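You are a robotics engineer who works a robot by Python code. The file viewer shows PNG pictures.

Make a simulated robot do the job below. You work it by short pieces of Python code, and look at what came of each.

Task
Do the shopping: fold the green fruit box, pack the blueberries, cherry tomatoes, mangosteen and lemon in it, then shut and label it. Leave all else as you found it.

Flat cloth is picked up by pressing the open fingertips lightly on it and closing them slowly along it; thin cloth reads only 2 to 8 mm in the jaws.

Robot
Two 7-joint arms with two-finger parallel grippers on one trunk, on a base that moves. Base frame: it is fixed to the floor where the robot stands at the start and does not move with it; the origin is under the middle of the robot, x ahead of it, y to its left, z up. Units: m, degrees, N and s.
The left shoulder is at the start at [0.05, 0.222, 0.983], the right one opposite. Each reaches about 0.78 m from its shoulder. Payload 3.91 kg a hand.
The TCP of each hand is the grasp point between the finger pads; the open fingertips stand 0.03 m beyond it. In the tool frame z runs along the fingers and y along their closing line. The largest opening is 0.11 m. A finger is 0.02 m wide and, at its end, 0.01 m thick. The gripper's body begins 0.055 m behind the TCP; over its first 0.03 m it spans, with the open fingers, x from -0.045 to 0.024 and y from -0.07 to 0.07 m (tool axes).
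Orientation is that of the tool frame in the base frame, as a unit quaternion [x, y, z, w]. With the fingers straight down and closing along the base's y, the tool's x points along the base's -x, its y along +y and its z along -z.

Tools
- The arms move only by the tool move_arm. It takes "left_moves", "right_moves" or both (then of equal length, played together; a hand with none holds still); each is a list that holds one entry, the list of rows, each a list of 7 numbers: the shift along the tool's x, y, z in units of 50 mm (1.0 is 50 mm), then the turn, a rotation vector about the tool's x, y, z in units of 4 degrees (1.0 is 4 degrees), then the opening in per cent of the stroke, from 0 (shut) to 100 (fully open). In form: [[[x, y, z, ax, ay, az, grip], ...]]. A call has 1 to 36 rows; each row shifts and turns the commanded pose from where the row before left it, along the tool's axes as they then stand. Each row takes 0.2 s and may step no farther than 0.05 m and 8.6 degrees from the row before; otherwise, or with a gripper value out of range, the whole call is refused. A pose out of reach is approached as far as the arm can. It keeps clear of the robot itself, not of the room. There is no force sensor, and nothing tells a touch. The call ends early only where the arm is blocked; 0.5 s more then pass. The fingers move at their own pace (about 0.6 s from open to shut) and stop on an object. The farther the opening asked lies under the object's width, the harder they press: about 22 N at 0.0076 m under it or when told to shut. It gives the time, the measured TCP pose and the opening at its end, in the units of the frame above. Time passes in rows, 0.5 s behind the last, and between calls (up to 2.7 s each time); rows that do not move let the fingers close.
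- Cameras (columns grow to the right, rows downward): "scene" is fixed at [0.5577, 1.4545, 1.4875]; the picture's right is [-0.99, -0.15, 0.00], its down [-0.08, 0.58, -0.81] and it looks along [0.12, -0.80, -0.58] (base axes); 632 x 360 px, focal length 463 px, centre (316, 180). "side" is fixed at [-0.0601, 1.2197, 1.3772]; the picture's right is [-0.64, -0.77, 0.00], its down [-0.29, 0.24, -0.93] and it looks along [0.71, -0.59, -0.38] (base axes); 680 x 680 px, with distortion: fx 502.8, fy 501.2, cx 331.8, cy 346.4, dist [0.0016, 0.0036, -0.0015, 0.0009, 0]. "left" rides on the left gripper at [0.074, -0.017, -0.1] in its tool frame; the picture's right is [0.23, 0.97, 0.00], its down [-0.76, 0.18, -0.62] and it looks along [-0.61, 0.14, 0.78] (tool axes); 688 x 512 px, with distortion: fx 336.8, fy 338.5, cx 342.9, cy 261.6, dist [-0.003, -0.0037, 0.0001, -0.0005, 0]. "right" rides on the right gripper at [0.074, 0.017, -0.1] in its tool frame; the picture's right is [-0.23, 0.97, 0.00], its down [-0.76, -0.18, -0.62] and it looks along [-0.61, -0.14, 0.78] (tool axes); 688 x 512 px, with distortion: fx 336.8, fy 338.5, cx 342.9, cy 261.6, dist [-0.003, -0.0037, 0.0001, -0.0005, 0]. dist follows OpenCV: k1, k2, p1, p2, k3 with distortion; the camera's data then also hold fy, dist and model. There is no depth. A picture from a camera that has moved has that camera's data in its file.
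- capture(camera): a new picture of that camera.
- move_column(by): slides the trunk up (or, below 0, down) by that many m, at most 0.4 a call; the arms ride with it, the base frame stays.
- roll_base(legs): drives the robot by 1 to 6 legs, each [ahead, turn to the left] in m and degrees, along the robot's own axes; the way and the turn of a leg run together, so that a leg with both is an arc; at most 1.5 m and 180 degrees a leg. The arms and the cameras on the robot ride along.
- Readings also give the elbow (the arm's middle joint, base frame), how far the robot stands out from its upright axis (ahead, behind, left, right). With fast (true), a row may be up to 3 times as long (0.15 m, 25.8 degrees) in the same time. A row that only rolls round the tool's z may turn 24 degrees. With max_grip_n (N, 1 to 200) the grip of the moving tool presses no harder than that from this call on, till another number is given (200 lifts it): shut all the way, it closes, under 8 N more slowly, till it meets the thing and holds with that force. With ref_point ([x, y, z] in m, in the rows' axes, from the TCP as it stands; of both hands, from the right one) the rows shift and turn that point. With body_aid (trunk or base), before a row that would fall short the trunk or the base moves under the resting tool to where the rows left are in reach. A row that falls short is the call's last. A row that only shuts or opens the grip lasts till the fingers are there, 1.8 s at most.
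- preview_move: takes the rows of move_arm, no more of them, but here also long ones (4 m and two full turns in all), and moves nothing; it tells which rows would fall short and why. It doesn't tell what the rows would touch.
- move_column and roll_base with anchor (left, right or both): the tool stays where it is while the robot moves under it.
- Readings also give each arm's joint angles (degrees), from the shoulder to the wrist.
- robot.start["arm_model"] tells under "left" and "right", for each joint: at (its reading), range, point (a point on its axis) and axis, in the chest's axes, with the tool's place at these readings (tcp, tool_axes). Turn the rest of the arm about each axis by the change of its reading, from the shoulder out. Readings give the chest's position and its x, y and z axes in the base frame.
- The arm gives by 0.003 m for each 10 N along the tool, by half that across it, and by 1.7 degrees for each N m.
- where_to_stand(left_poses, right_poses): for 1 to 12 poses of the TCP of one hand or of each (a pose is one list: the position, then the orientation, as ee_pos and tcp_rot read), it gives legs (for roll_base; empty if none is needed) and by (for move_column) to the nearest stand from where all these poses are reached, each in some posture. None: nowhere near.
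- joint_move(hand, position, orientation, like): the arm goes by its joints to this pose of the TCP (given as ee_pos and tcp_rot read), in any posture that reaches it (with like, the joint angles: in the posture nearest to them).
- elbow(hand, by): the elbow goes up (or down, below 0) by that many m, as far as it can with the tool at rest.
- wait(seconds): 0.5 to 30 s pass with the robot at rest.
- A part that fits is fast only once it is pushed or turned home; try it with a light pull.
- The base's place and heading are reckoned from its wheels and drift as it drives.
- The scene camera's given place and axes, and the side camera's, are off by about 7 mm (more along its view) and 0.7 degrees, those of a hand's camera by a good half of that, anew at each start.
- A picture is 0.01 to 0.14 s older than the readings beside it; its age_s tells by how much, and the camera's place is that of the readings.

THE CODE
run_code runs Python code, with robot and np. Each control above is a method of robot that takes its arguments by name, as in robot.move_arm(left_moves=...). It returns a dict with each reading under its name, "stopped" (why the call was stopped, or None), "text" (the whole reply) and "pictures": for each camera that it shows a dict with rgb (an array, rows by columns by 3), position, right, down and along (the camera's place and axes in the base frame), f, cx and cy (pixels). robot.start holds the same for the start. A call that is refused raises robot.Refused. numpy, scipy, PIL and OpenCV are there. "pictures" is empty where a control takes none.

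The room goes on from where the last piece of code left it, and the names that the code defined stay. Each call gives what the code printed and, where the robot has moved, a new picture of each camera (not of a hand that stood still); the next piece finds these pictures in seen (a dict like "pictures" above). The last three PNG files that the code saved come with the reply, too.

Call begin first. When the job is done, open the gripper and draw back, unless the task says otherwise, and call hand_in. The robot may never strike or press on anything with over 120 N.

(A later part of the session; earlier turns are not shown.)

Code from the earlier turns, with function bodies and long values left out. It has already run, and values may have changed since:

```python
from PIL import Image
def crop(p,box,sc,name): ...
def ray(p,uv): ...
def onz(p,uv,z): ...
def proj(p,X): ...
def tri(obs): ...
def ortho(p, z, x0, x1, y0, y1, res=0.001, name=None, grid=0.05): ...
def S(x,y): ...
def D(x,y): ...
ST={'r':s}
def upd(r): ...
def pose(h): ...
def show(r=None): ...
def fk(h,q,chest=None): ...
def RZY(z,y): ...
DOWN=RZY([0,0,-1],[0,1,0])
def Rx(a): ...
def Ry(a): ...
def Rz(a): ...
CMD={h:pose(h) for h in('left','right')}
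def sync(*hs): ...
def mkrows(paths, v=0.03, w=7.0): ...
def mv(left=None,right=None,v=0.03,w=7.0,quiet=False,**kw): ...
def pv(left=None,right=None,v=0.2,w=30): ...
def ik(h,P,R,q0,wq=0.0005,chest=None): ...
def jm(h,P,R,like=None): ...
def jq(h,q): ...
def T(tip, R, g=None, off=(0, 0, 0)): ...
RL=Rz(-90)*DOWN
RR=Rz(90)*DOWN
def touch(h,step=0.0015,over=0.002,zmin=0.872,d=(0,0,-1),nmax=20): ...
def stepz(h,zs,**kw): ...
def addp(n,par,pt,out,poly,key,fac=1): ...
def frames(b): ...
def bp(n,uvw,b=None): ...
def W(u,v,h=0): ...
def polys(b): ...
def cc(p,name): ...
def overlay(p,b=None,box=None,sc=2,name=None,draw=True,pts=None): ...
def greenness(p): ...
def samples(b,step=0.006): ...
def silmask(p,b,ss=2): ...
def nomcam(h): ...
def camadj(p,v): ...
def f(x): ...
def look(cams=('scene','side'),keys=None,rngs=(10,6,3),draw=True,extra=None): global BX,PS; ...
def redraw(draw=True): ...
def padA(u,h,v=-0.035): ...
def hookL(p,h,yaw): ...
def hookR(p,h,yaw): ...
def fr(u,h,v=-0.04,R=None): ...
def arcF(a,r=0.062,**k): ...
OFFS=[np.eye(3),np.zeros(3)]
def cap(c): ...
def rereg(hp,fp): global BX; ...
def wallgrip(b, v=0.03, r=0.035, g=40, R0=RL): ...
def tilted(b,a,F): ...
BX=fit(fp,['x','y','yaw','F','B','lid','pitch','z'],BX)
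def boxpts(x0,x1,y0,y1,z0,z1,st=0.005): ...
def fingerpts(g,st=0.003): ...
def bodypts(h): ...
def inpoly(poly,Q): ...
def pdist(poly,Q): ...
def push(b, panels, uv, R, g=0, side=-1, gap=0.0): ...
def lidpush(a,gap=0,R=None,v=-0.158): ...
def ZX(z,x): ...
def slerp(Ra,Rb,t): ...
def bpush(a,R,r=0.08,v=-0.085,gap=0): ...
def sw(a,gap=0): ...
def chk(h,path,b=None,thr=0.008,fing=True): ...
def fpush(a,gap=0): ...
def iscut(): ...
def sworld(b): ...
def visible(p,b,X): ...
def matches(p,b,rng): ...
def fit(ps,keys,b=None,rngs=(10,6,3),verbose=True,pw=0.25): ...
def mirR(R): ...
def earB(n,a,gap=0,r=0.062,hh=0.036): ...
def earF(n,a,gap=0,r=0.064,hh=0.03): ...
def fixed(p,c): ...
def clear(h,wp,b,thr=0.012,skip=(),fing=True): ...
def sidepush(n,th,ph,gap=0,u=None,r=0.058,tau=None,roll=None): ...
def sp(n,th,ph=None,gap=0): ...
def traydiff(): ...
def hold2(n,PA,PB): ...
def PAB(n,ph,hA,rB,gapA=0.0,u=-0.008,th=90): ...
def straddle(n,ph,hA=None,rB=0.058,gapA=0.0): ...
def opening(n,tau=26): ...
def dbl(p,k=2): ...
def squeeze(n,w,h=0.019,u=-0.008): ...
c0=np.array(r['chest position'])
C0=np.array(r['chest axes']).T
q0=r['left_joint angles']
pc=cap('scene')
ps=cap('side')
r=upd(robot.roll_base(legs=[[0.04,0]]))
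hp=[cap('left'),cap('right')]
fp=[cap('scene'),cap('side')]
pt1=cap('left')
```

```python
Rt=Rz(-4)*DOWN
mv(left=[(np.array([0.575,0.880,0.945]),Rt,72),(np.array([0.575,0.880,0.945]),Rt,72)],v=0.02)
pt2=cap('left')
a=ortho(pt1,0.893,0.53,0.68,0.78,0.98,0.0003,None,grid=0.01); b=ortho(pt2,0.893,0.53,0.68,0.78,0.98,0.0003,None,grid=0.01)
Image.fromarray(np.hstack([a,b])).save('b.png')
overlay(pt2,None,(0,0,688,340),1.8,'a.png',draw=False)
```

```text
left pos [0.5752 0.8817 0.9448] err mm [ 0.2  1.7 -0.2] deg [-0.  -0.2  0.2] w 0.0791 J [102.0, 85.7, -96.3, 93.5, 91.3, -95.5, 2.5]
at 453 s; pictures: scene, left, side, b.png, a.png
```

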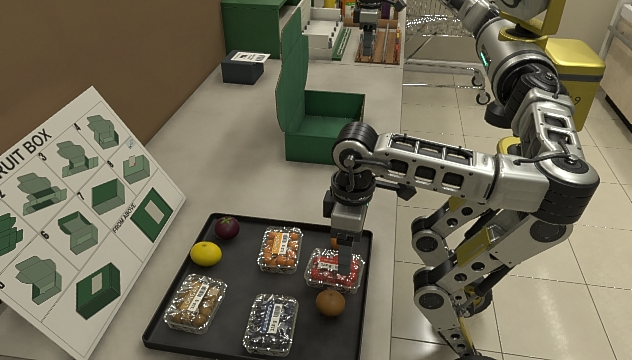

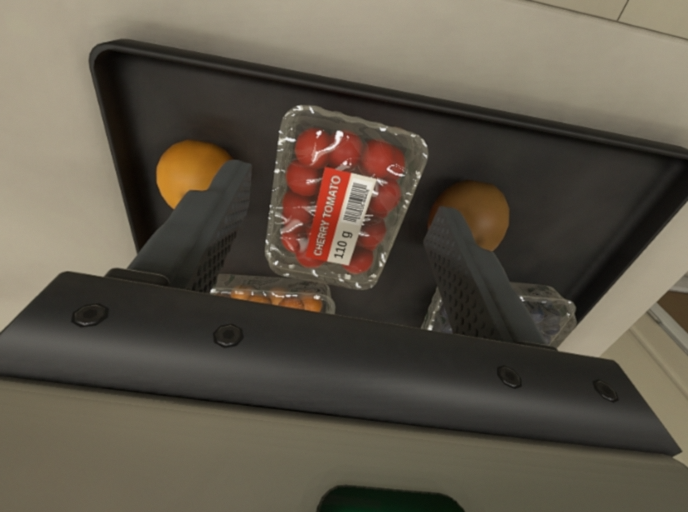

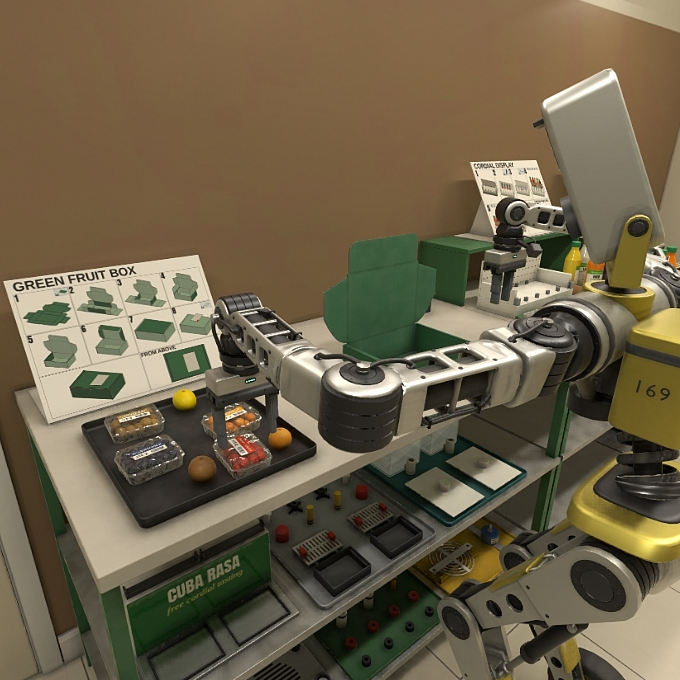

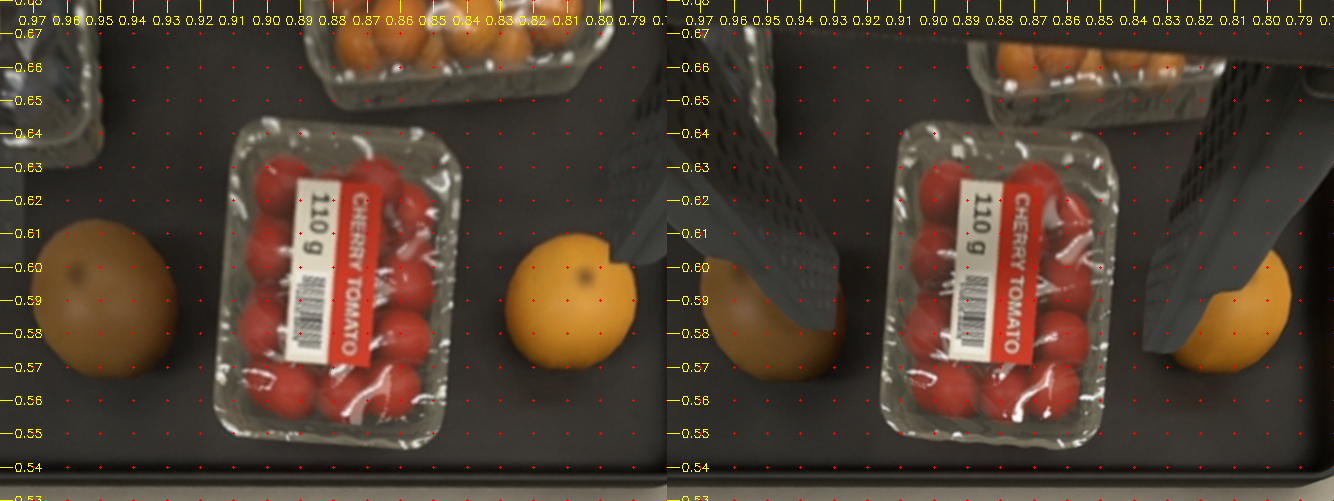

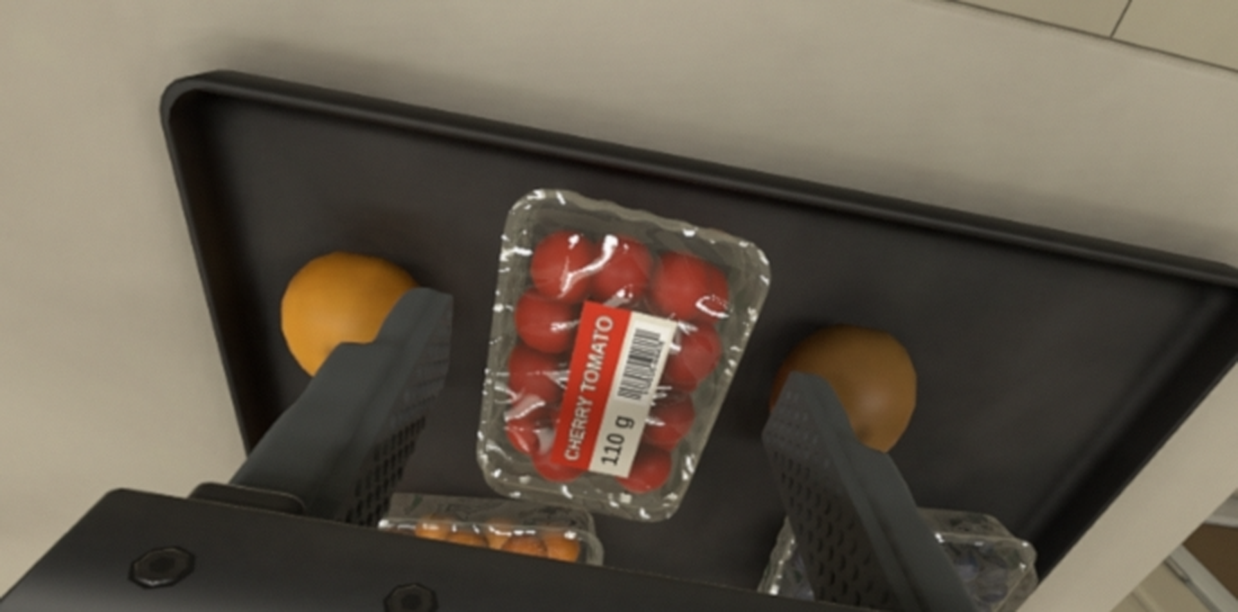

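```python
def goto(h,P,R,g=None,n=2,tol=0.0012,v=0.012,**kw):
    P=np.array(P,float); mv(**{h:[(P,R,g)]},v=v,quiet=True,**kw)
    for i in range(n):
        e=pose(h)[0]-P
        if np.linalg.norm(e[:2])<tol: break
        mv(**{h:[(CMD[h][0]-np.array([e[0],e[1],0])*0.8,R,g)]},quiet=True)
    print(h,pose(h)[0],np.round((pose(h)[0]-P)*1000,1),ST['r'][h+'_gripper_width'])
mv(right=[(np.array([0.56,0.06,1.04]),DOWN,30)])
goto('left',(0.574,0.8803,0.93),Rt,70)
p=CMD['left'][0].copy()
stepz('left',[0.92,0.91,0.90])
pl=cap('left'); overlay(pl,None,(0,0,688,340),1.8,'a.png',draw=False); traydiff()
```

```text
right pos [0.5612 0.0568 1.0414] err mm [ 1.2 -3.2  1.4] deg [ 0.  -0.   0.1] w 0.0333 J [118.3, 75.0, -94.6, 117.5, 107.5, -106.6, 46.2]
left [0.5727 0.8811 0.9297] [-1.3  0.8 -0.3] 0.077
0.92 [0.5713 0.881  0.9179] [-0.9  0.9 -2.1] 0.077
0.91 [0.5715 0.8816 0.9086] [-0.7  1.5 -1.4] 0.077
0.9 [0.5723 0.8821 0.8983] [ 0.1  2.  -1.7] 0.077
tray [0 0] 0.626; orange [-1  0] 0.328; kumq [0 0] 0.983; kiwi [0 0] 0.917; longan [0 0] 0.991;
at 458 s; pictures: scene, right, left, side, a.png
```

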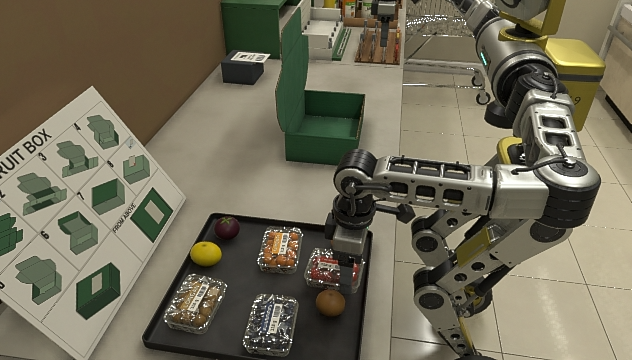

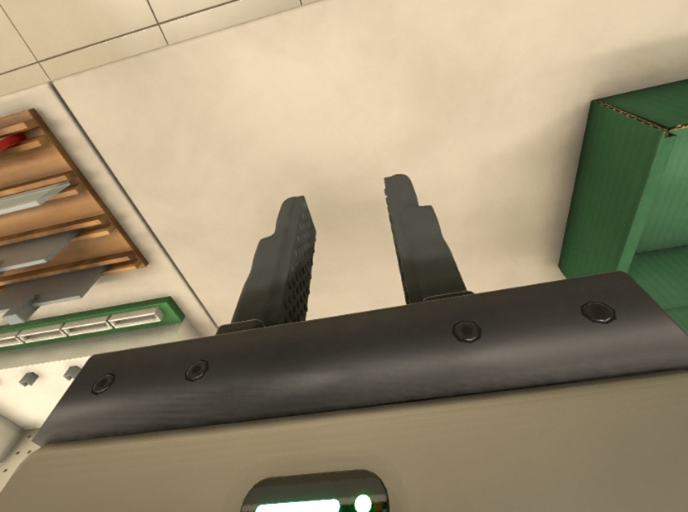

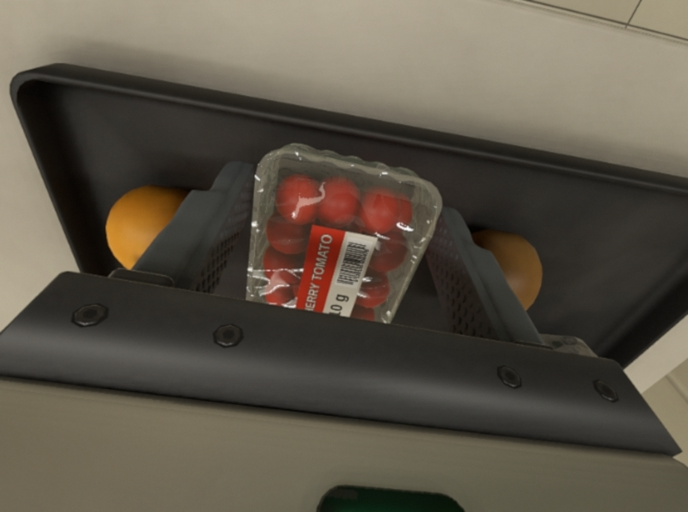

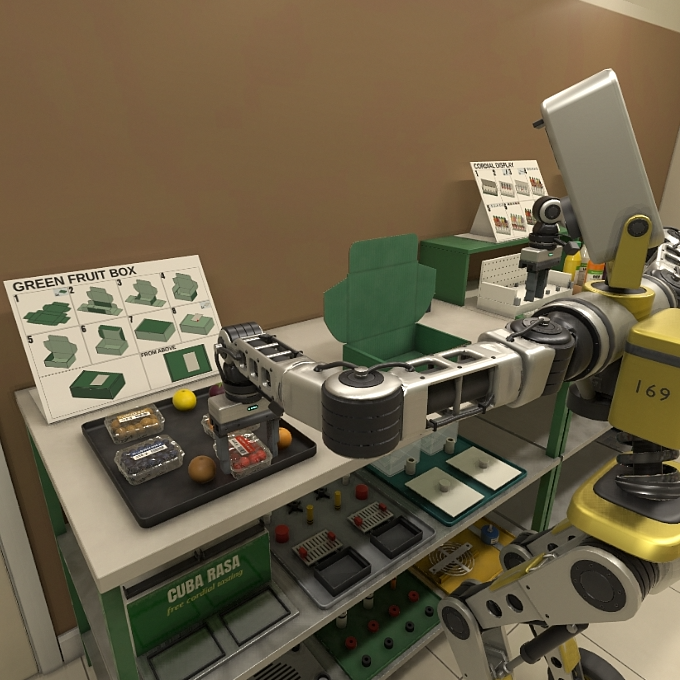

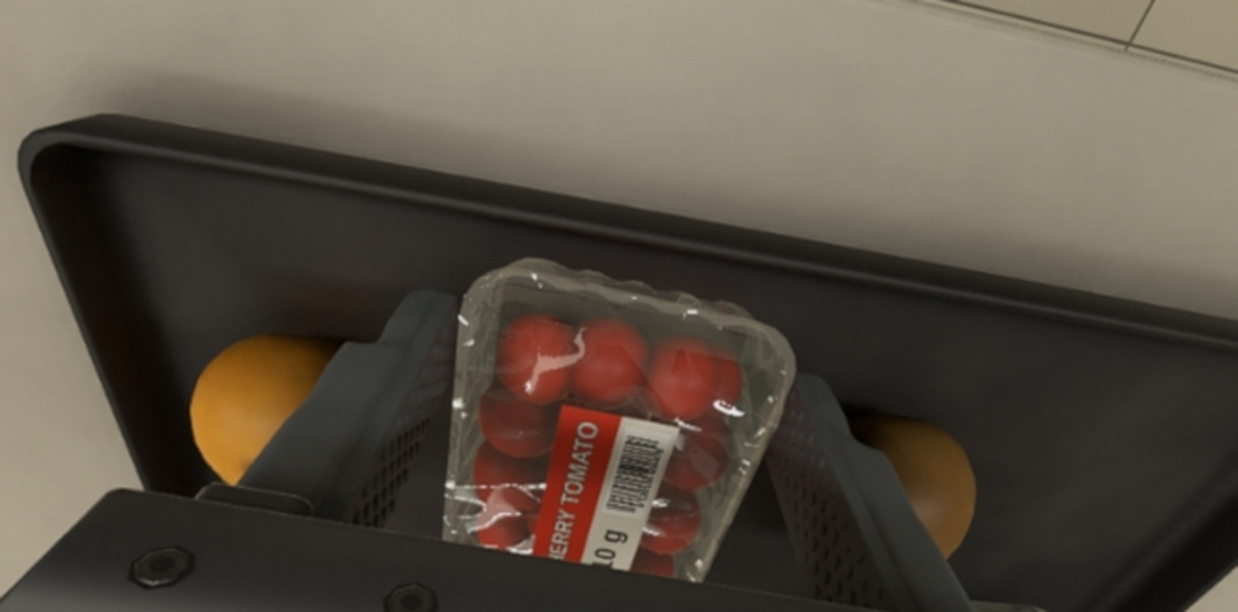

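```python
p=CMD['left'][0].copy()
mv(left=[(p,Rt,0)],max_grip_n=15)
pg=cap('left')
mv(left=[(p+[0,0,0.006],Rt,0),(p+[0,0,0.012],Rt,0),(p+[0,0,0.02],Rt,0)],v=0.006)
pl=cap('left')
Image.fromarray(np.vstack([pg['rgb'][60:340],pl['rgb'][60:340]]).astype(np.uint8)).resize((1032,840)).save('a.png')
```

```text
left pos [0.5723 0.882  0.8984] err mm [ 0.1  1.9 -1.6] deg [-0.1 -0.1  0.2] w 0.0744 J [96.5, 86.8, -98.8, 94.6, 90.3, -87.4, 2.5]
left pos [0.5727 0.8818 0.9185] err mm [ 0.5  1.7 -1.5] deg [-0.1 -0.1  0.2] w 0.0744 J [98.0, 86.6, -96.6, 94.5, 90.7, -91.2, 2.5]
at 460 s; pictures: scene, left, side, a.png
```

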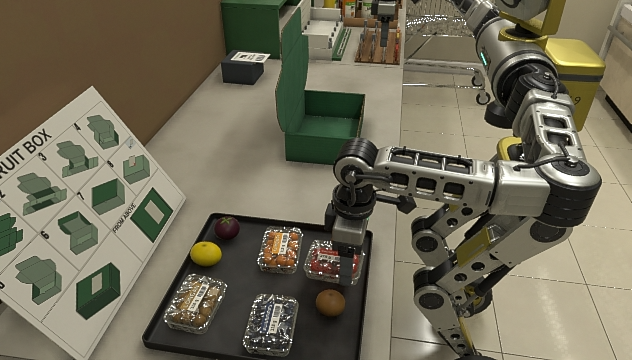

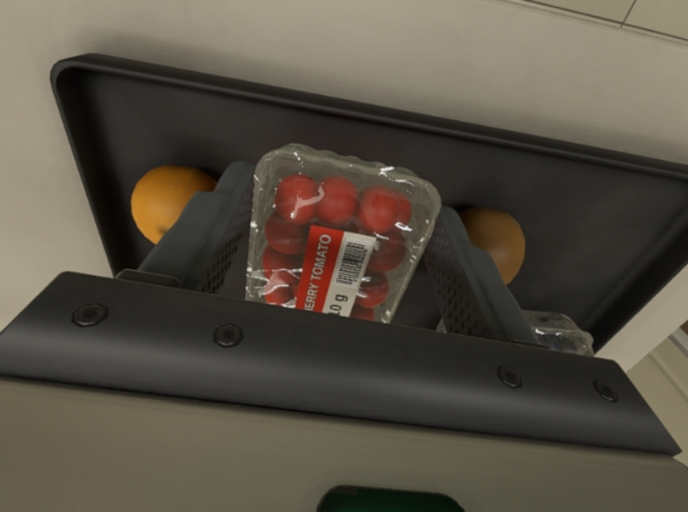

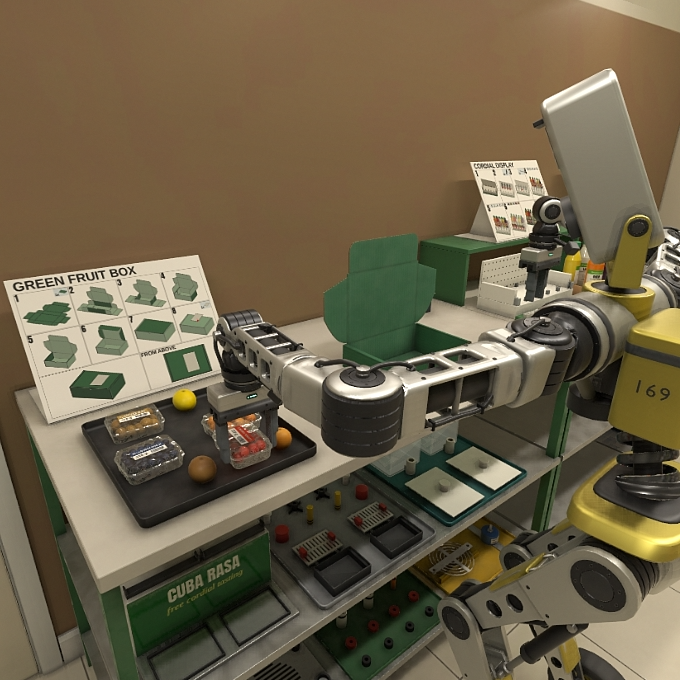

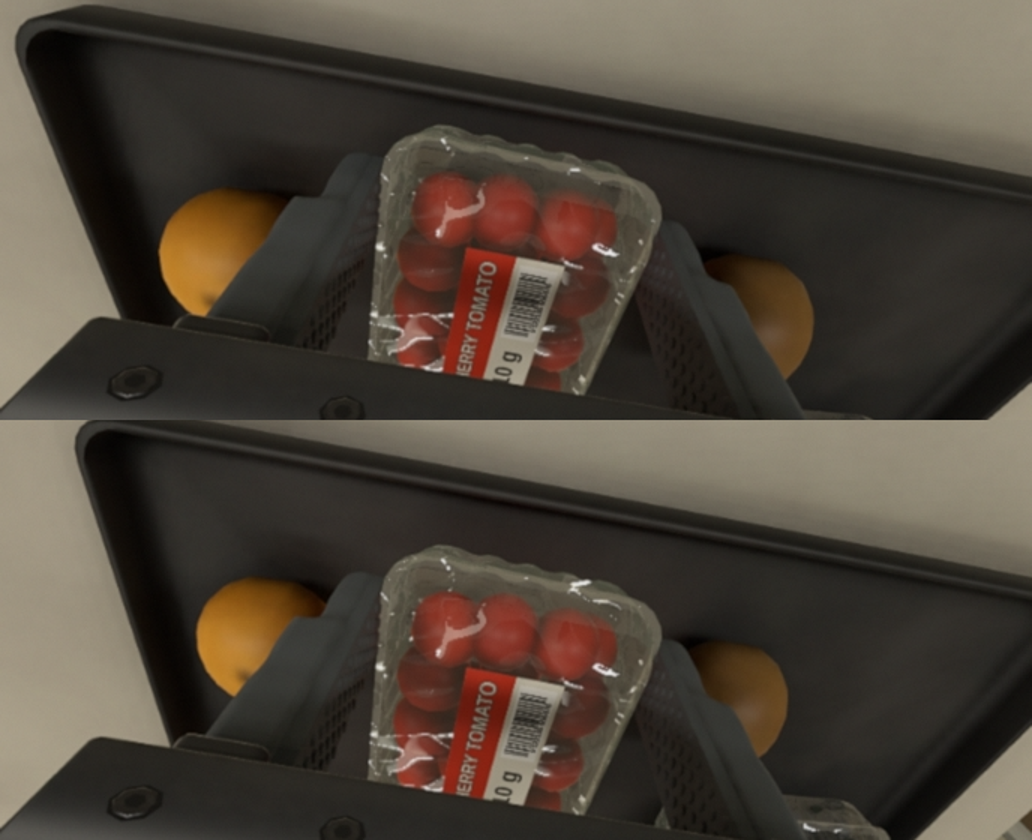

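```python
BX.update(x=0.6865,y=0.378,yaw=-0.1)
Pp=W(0.0065,-0.050); Rb=Rz(BX['yaw'])*DOWN
path=[(np.array([0.573,0.88,1.01]),Rt,0),(np.array([0.62,0.66,1.02]),Rb,0),(np.array([0.66,0.45,1.02]),Rb,0),(np.array([Pp[0]-0.015,Pp[1],1.01]),Rb,0)]
chk('left',path+[(np.array([Pp[0]-0.015,Pp[1],0.92]),Rb,68),(np.array([Pp[0],Pp[1],0.897]),Rb,75)])
mv(left=path,v=0.02)
pl=cap('left'); overlay(pl,BX,(0,0,688,340),1.8,'a.png'); traydiff()
```

```text
chk left 0 [0.572 0.88  0.938] ['finger-obst1 6']
left pos [0.6799 0.3288 1.0085] err mm [ 2.   0.8 -1.5] deg [0.  0.  0.2] w 0.0744 J [103.1, -0.5, -89.6, 66.1, 101.9, -95.5, 65.8]
tray [0 0] 0.84; orange [0 0] 0.769; kumq [0 0] 0.97; kiwi [0 0] 0.921; longan [0 0] 0.99;
at 468 s; pictures: scene, left, side, a.png
```

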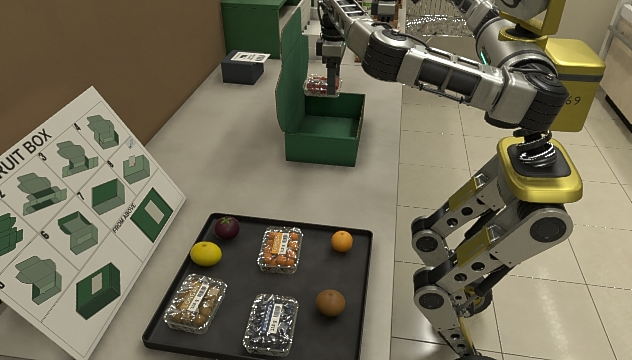

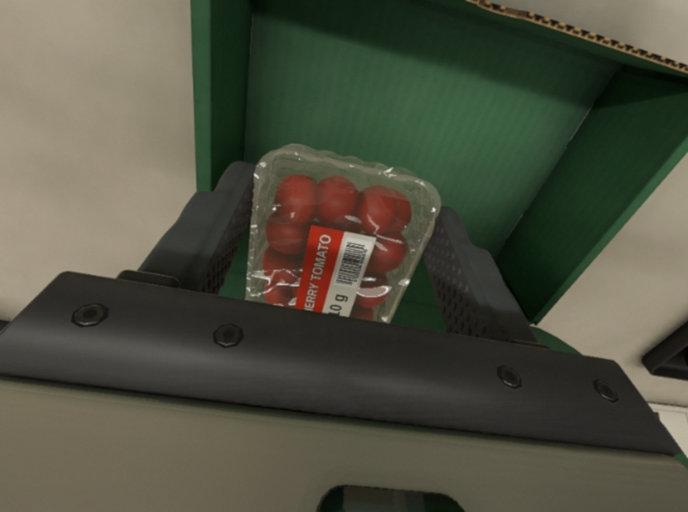

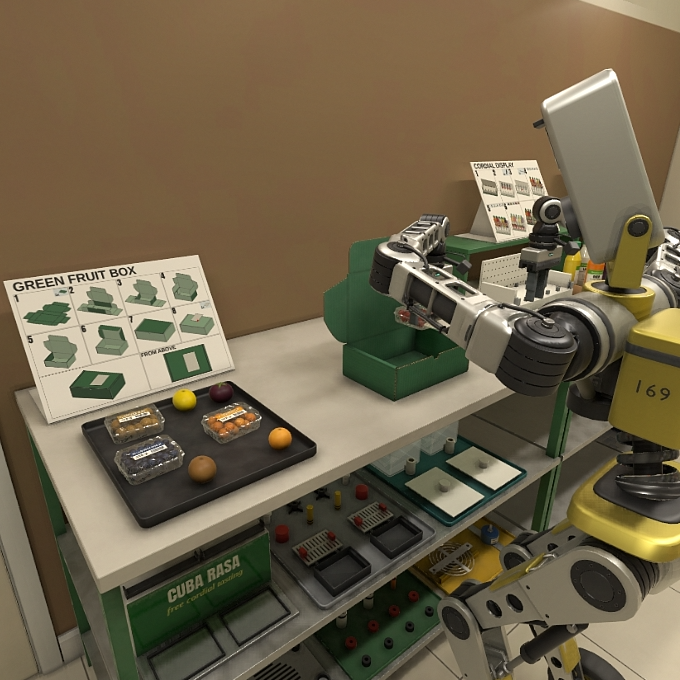

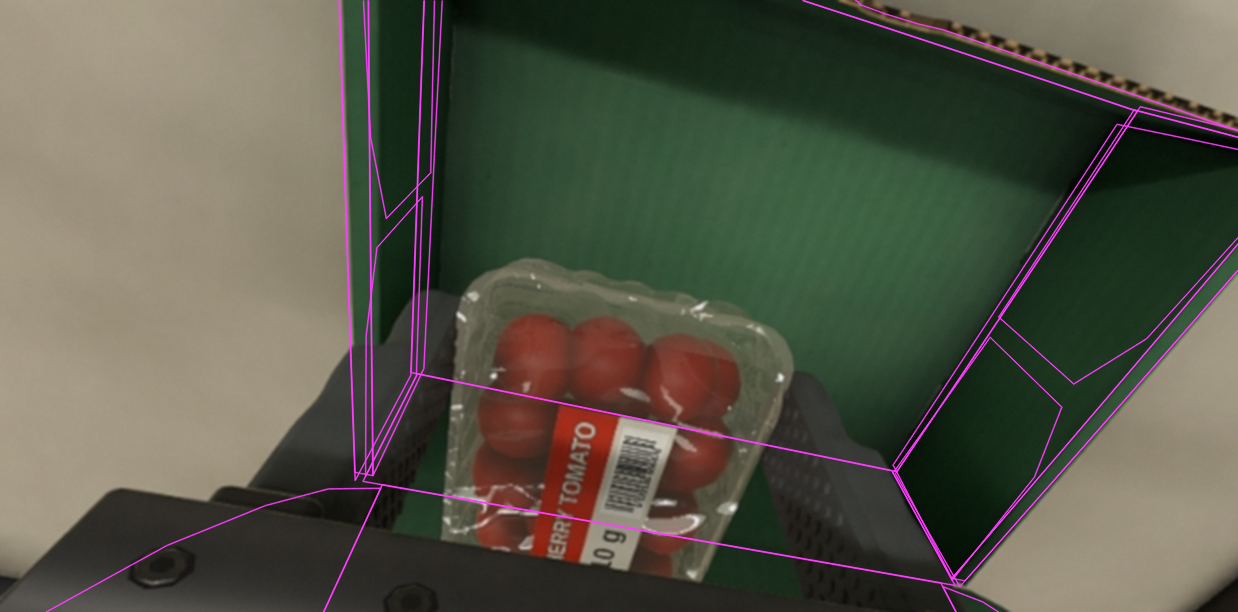

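```python
mv(left=[(np.array([Pp[0]-0.015,Pp[1],0.93]),Rb,0),(np.array([Pp[0]-0.002,Pp[1],0.91]),Rb,0)],v=0.015)
stepz('left',[0.903,0.900,0.897,0.895])
pl=cap('left'); overlay(pl,BX,(0,0,688,340),1.8,'a.png',draw=False)
crop(cap('scene'),(270,60,380,180),7,'b.png')
```

```text
left pos [0.6946 0.3295 0.9101] err mm [3.7 1.5 0.1] deg [-0.  -0.1  0.1] w 0.0744 J [94.0, -0.8, -95.6, 65.5, 96.0, -86.4, 64.5]
0.903 [0.6937 0.3302 0.9023] [ 2.8  2.2 -0.7] 0.0744
0.9 [0.693  0.3286 0.8994] [ 2.1  0.6 -0.6] 0.0744
0.897 [0.693  0.3296 0.8979] [2.1 1.6 0.9] 0.0744
0.895 [0.6931 0.3295 0.8976] [2.2 1.5 2.6] 0.0744
at 472 s; pictures: scene, left, side, a.png, b.png
```

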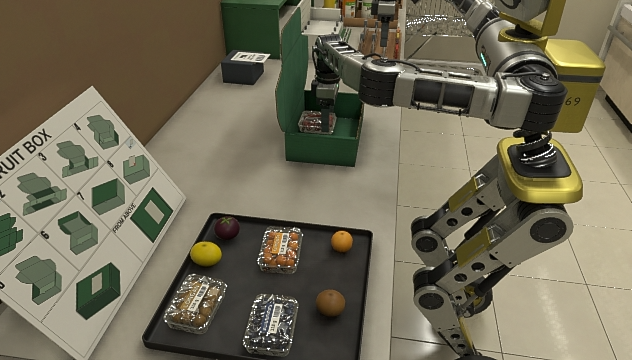

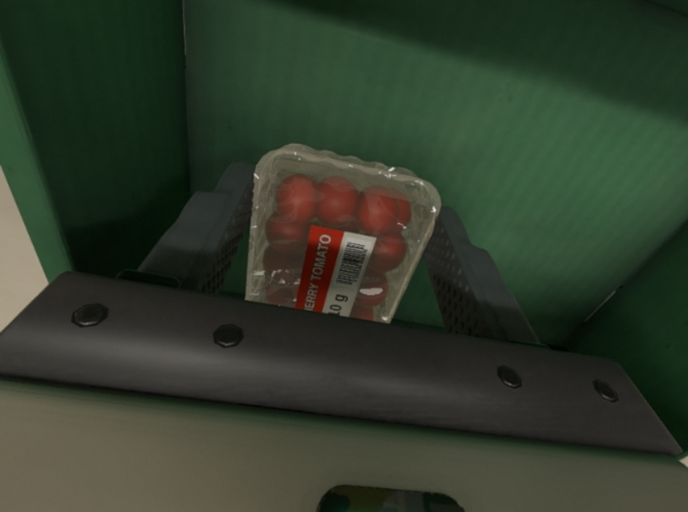

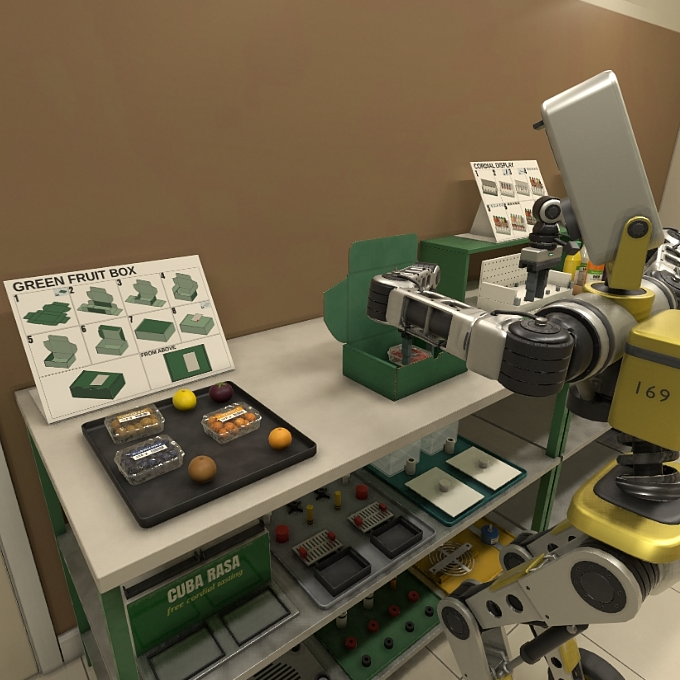

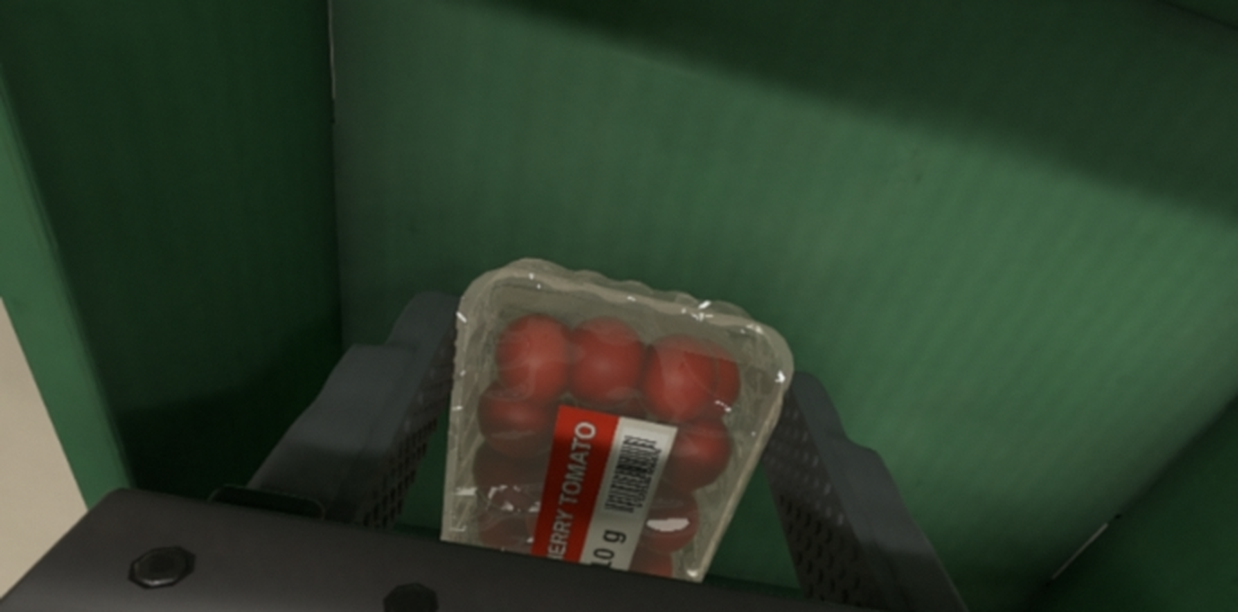

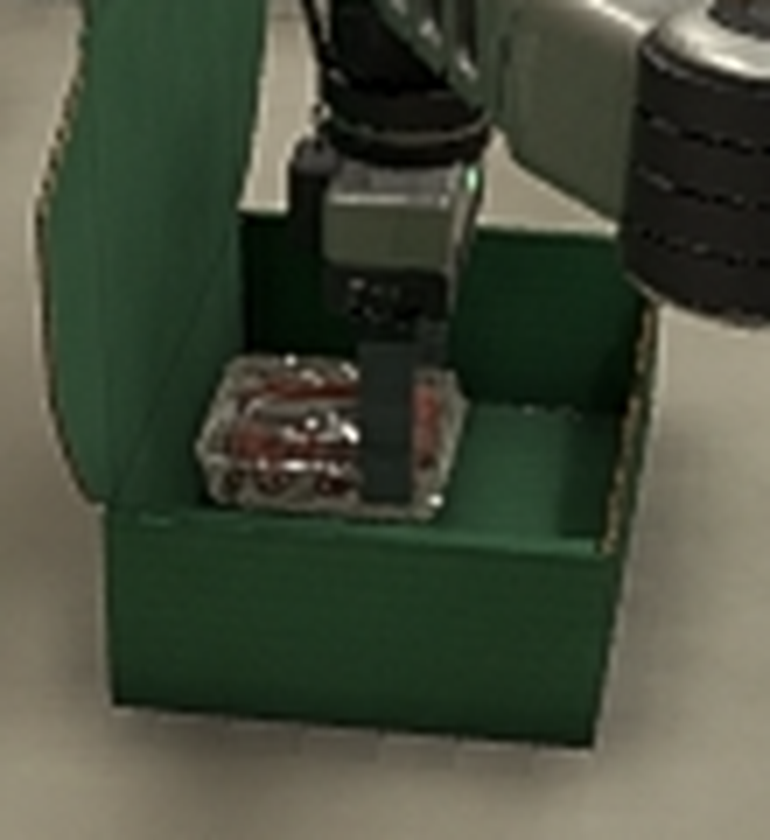

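```python
p=CMD['left'][0].copy(); p[2]=0.898
mv(left=[(p,Rb,0)],quiet=True)
mv(left=[(p,Rb,77),(p,Rb,77)])
Rbl=Rx(12)*Rz(2.5)*RR
path=[(np.array([p[0]-0.003,p[1],0.94]),Rb,77),(np.array([0.67,p[1],1.02]),Rb,77),(np.array([0.62,0.62,1.03]),DOWN,90),(np.array([0.64,0.85,1.02]),Rx(6)*Rz(60)*DOWN,100),(np.array([0.683,0.975,0.99]),Rbl,100)]
chk('left',path); pv(left=path+[(np.array([0.683,0.99,0.898]),Rbl,100)])
mv(left=path[:2],v=0.02); pbox=cap('left')
mv(left=path[2:],v=0.03)
pb1=cap('left'); overlay(pb1,None,(0,0,688,340),1.8,'a.png',draw=False)
ortho(pb1,0.891,0.60,0.78,0.90,1.08,0.0003,'b.png',grid=0.01);
```

```text
left pos [0.6936 0.3285 0.8971] err mm [ 2.7  0.5 -0.9] deg [-0.1  0.   0.2] w 0.0846 J [92.6, -1.0, -96.1, 65.5, 94.9, -85.5, 64.6]
every row is in reach
left pos [0.6711 0.3294 1.0159] err mm [ 1.1  1.4 -4.1] deg [0.  0.  0.2] w 0.0846 J [104.4, 0.2, -89.3, 68.0, 103.2, -96.0, 67.1]
left pos [0.6821 0.9759 0.9893] err mm [-0.9  0.9 -0.7] deg [0.  0.1 0.3] w 0.1084 J [102.1, 59.7, -94.8, 47.7, 78.9, -95.4, 77.6]
at 481 s; pictures: scene, left, side, a.png, b.png
```

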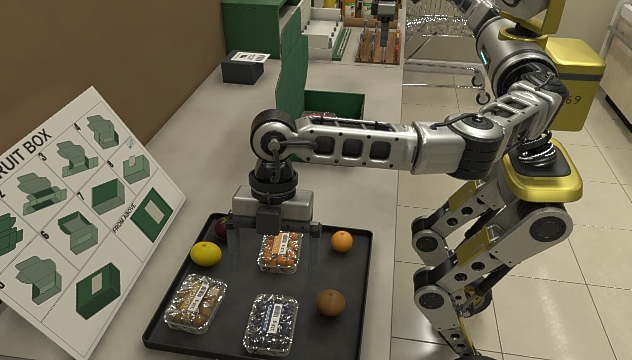

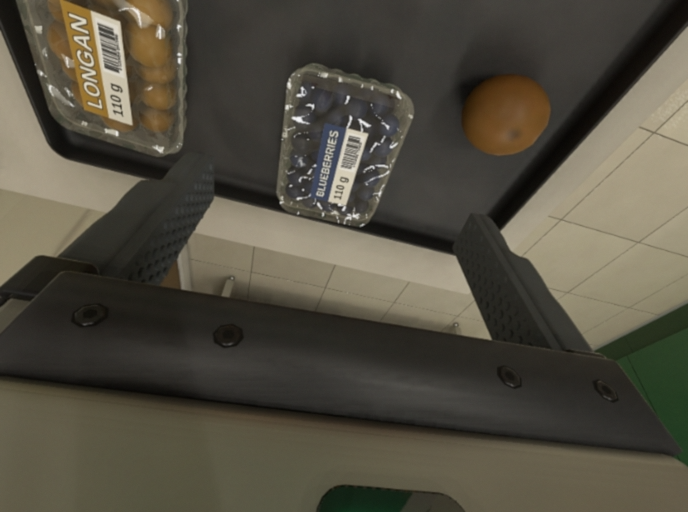

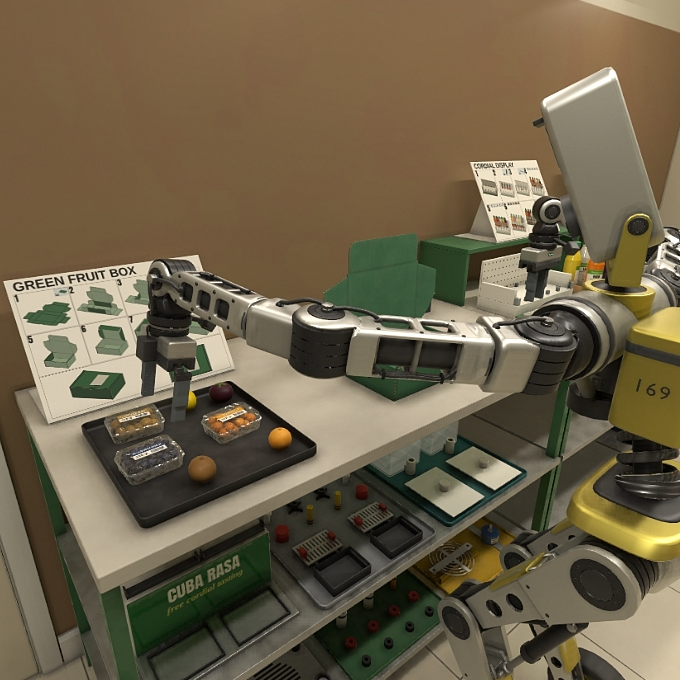

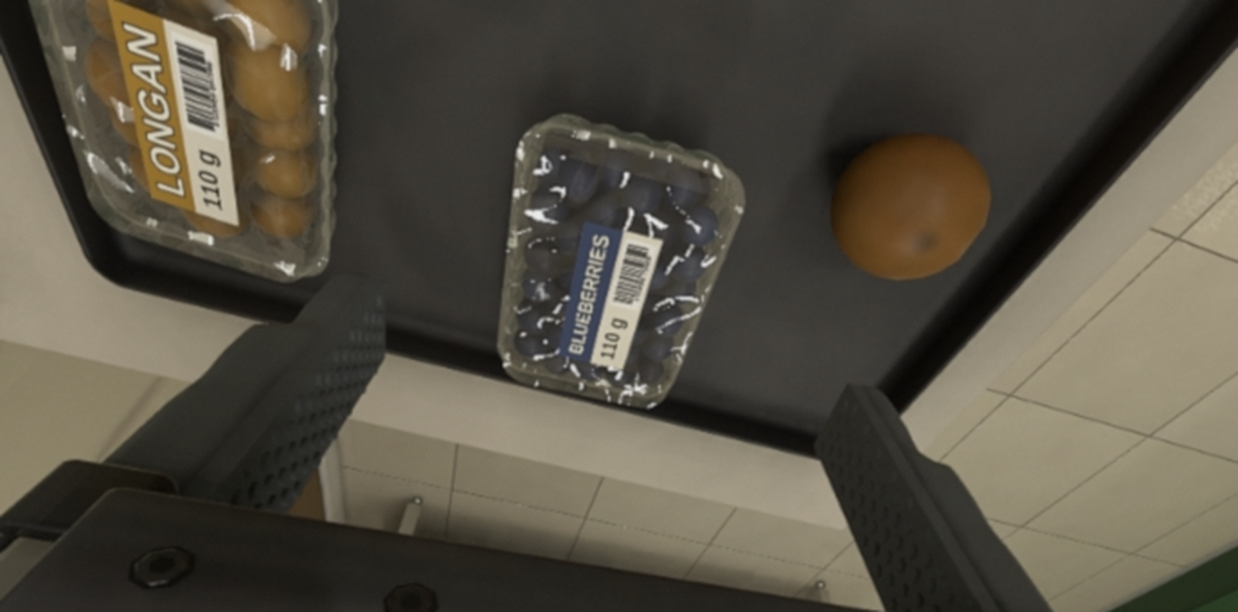

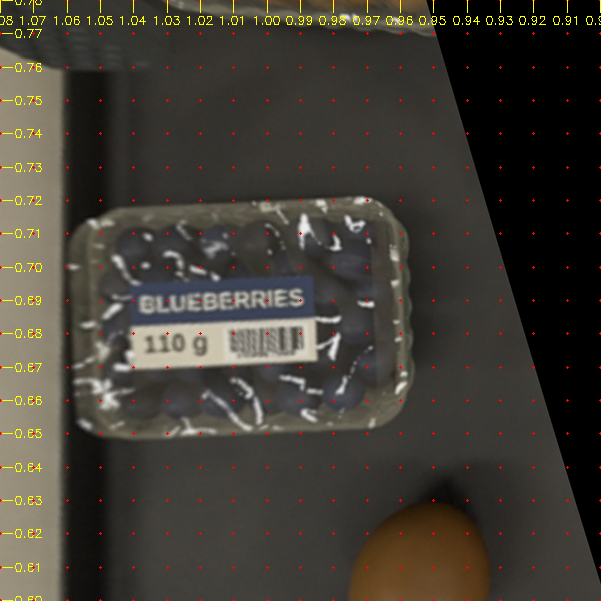

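```python
Rbl=Rx(12)*Rz(2.8)*RR
goto('left',(0.685,0.988,0.94),Rbl,82)
pb2=cap('left'); a=ortho(pb2,0.891,0.62,0.75,0.93,1.08,0.0003,'b.png',grid=0.01)
p=CMD['left'][0].copy()
mv(left=[(p+[0,0.008,-0.042],Rbl,82)],v=0.01)
pl=cap('left'); overlay(pl,None,(0,0,688,340),1.8,'a.png',draw=False)
```

```text
left [0.6848 0.9878 0.9385] [-0.2 -0.2 -1.5] 0.0897
left pos [0.686  0.9953 0.896 ] err mm [ 2.4 -0.6 -2. ] deg [ 0.2  0.1 -0. ] w 0.0897 J [89.0, 58.8, -93.1, 42.1, 80.9, -83.4, 75.4]
at 484 s; pictures: scene, left, side, b.png, a.png
```

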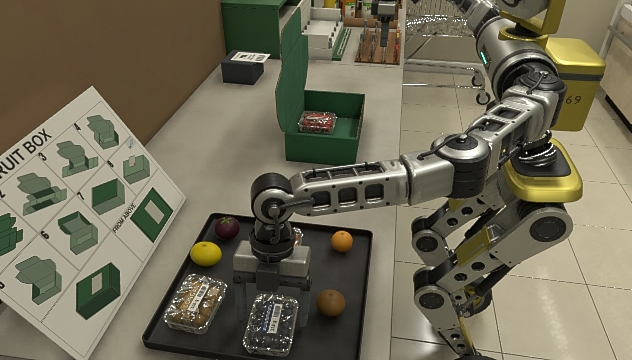

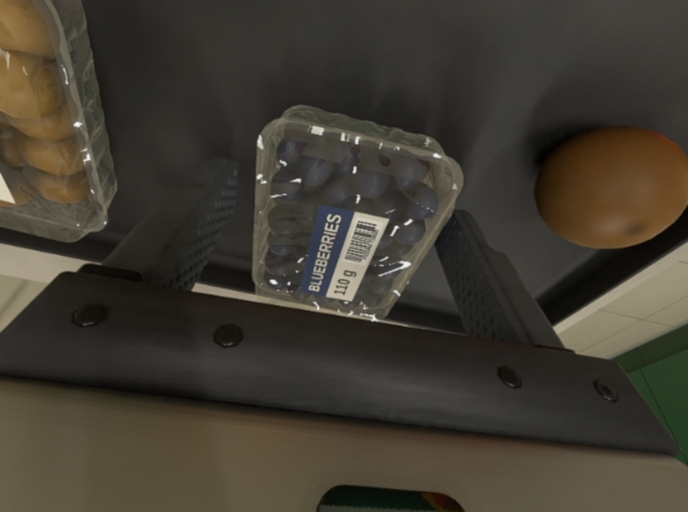

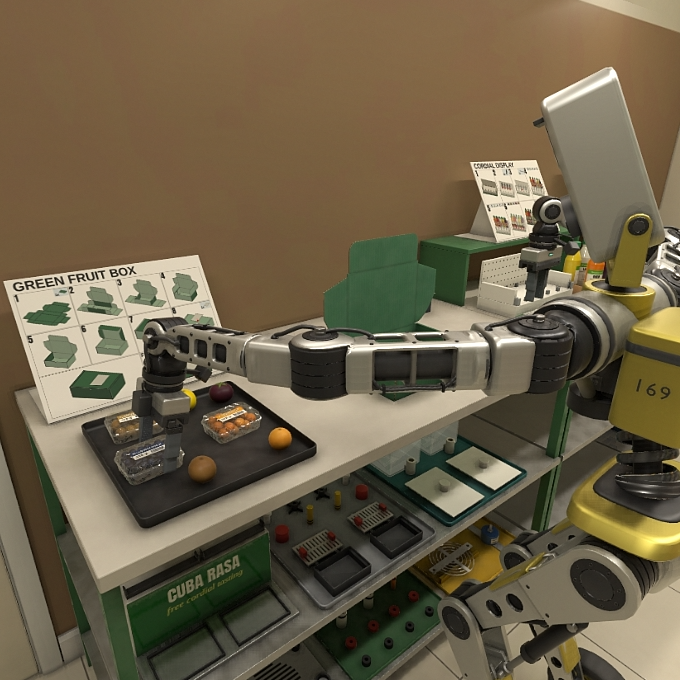

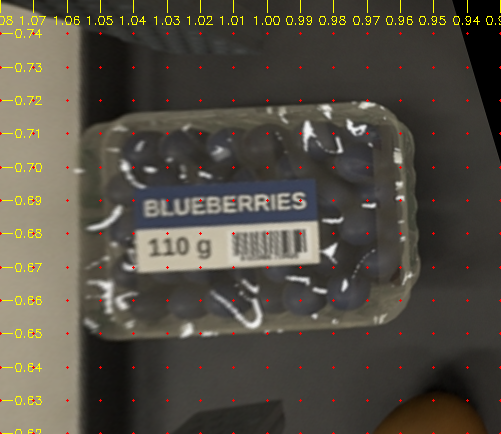

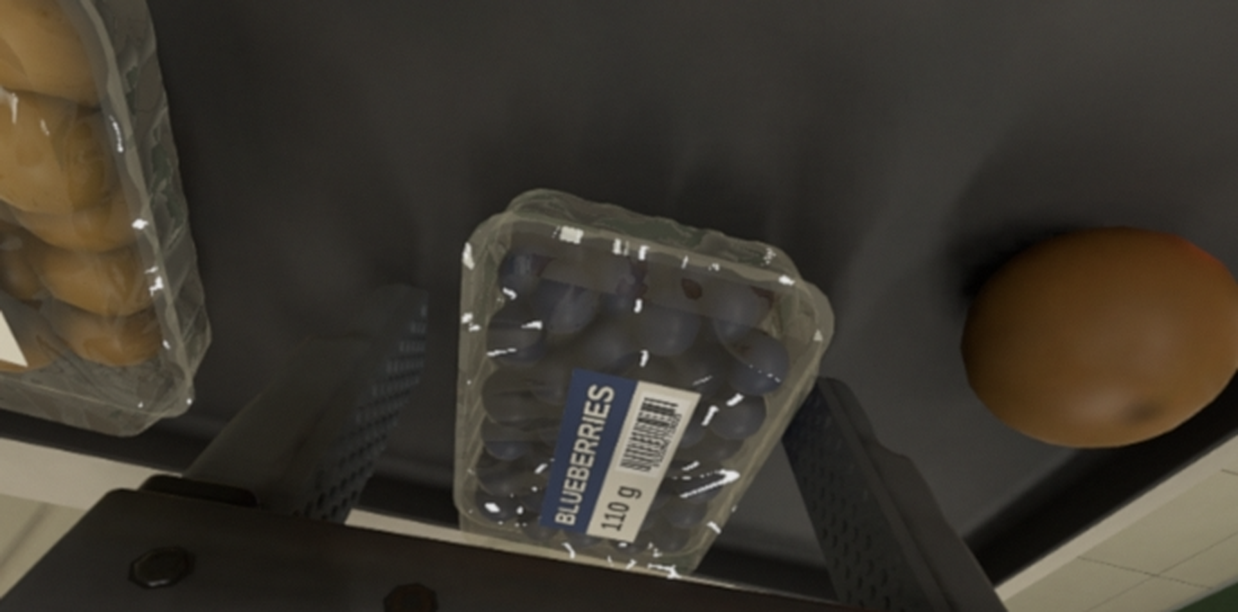

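```python
p=CMD['left'][0].copy()
mv(left=[(p,Rbl,0)],max_grip_n=15)
pg=cap('left'); Pg=pose('left')[0].copy()
mv(left=[(p+[0,0,0.006],Rbl,0),(p+[0,-0.001,0.012],Rbl,0),(p+[0,-0.002,0.025],Rbl,0)],v=0.006)
pl=cap('left')
Image.fromarray(np.vstack([pg['rgb'][60:340],pl['rgb'][60:340]]).astype(np.uint8)).resize((1032,840)).save('a.png')
ortho(pg,0.891,0.62,0.75,0.93,1.08,0.0003,'b.png',grid=0.01)
ortho(pbox,0.891,0.58,0.80,0.24,0.52,0.0004,'c.png',grid=0.02);
```

```text
left pos [0.6859 0.9954 0.896 ] err mm [ 2.3 -0.5 -2. ] deg [ 0.2  0.1 -0. ] w 0.0742 J [89.0, 58.9, -93.1, 42.2, 80.9, -83.3, 75.5]
left pos [0.685  0.9931 0.9213] err mm [ 1.4 -0.8 -1.7] deg [ 0.   0.1 -0. ] w 0.0745 J [93.7, 59.1, -94.9, 42.8, 81.0, -86.6, 75.2]
at 488 s; pictures: scene, left, side, a.png, b.png, c.png
```

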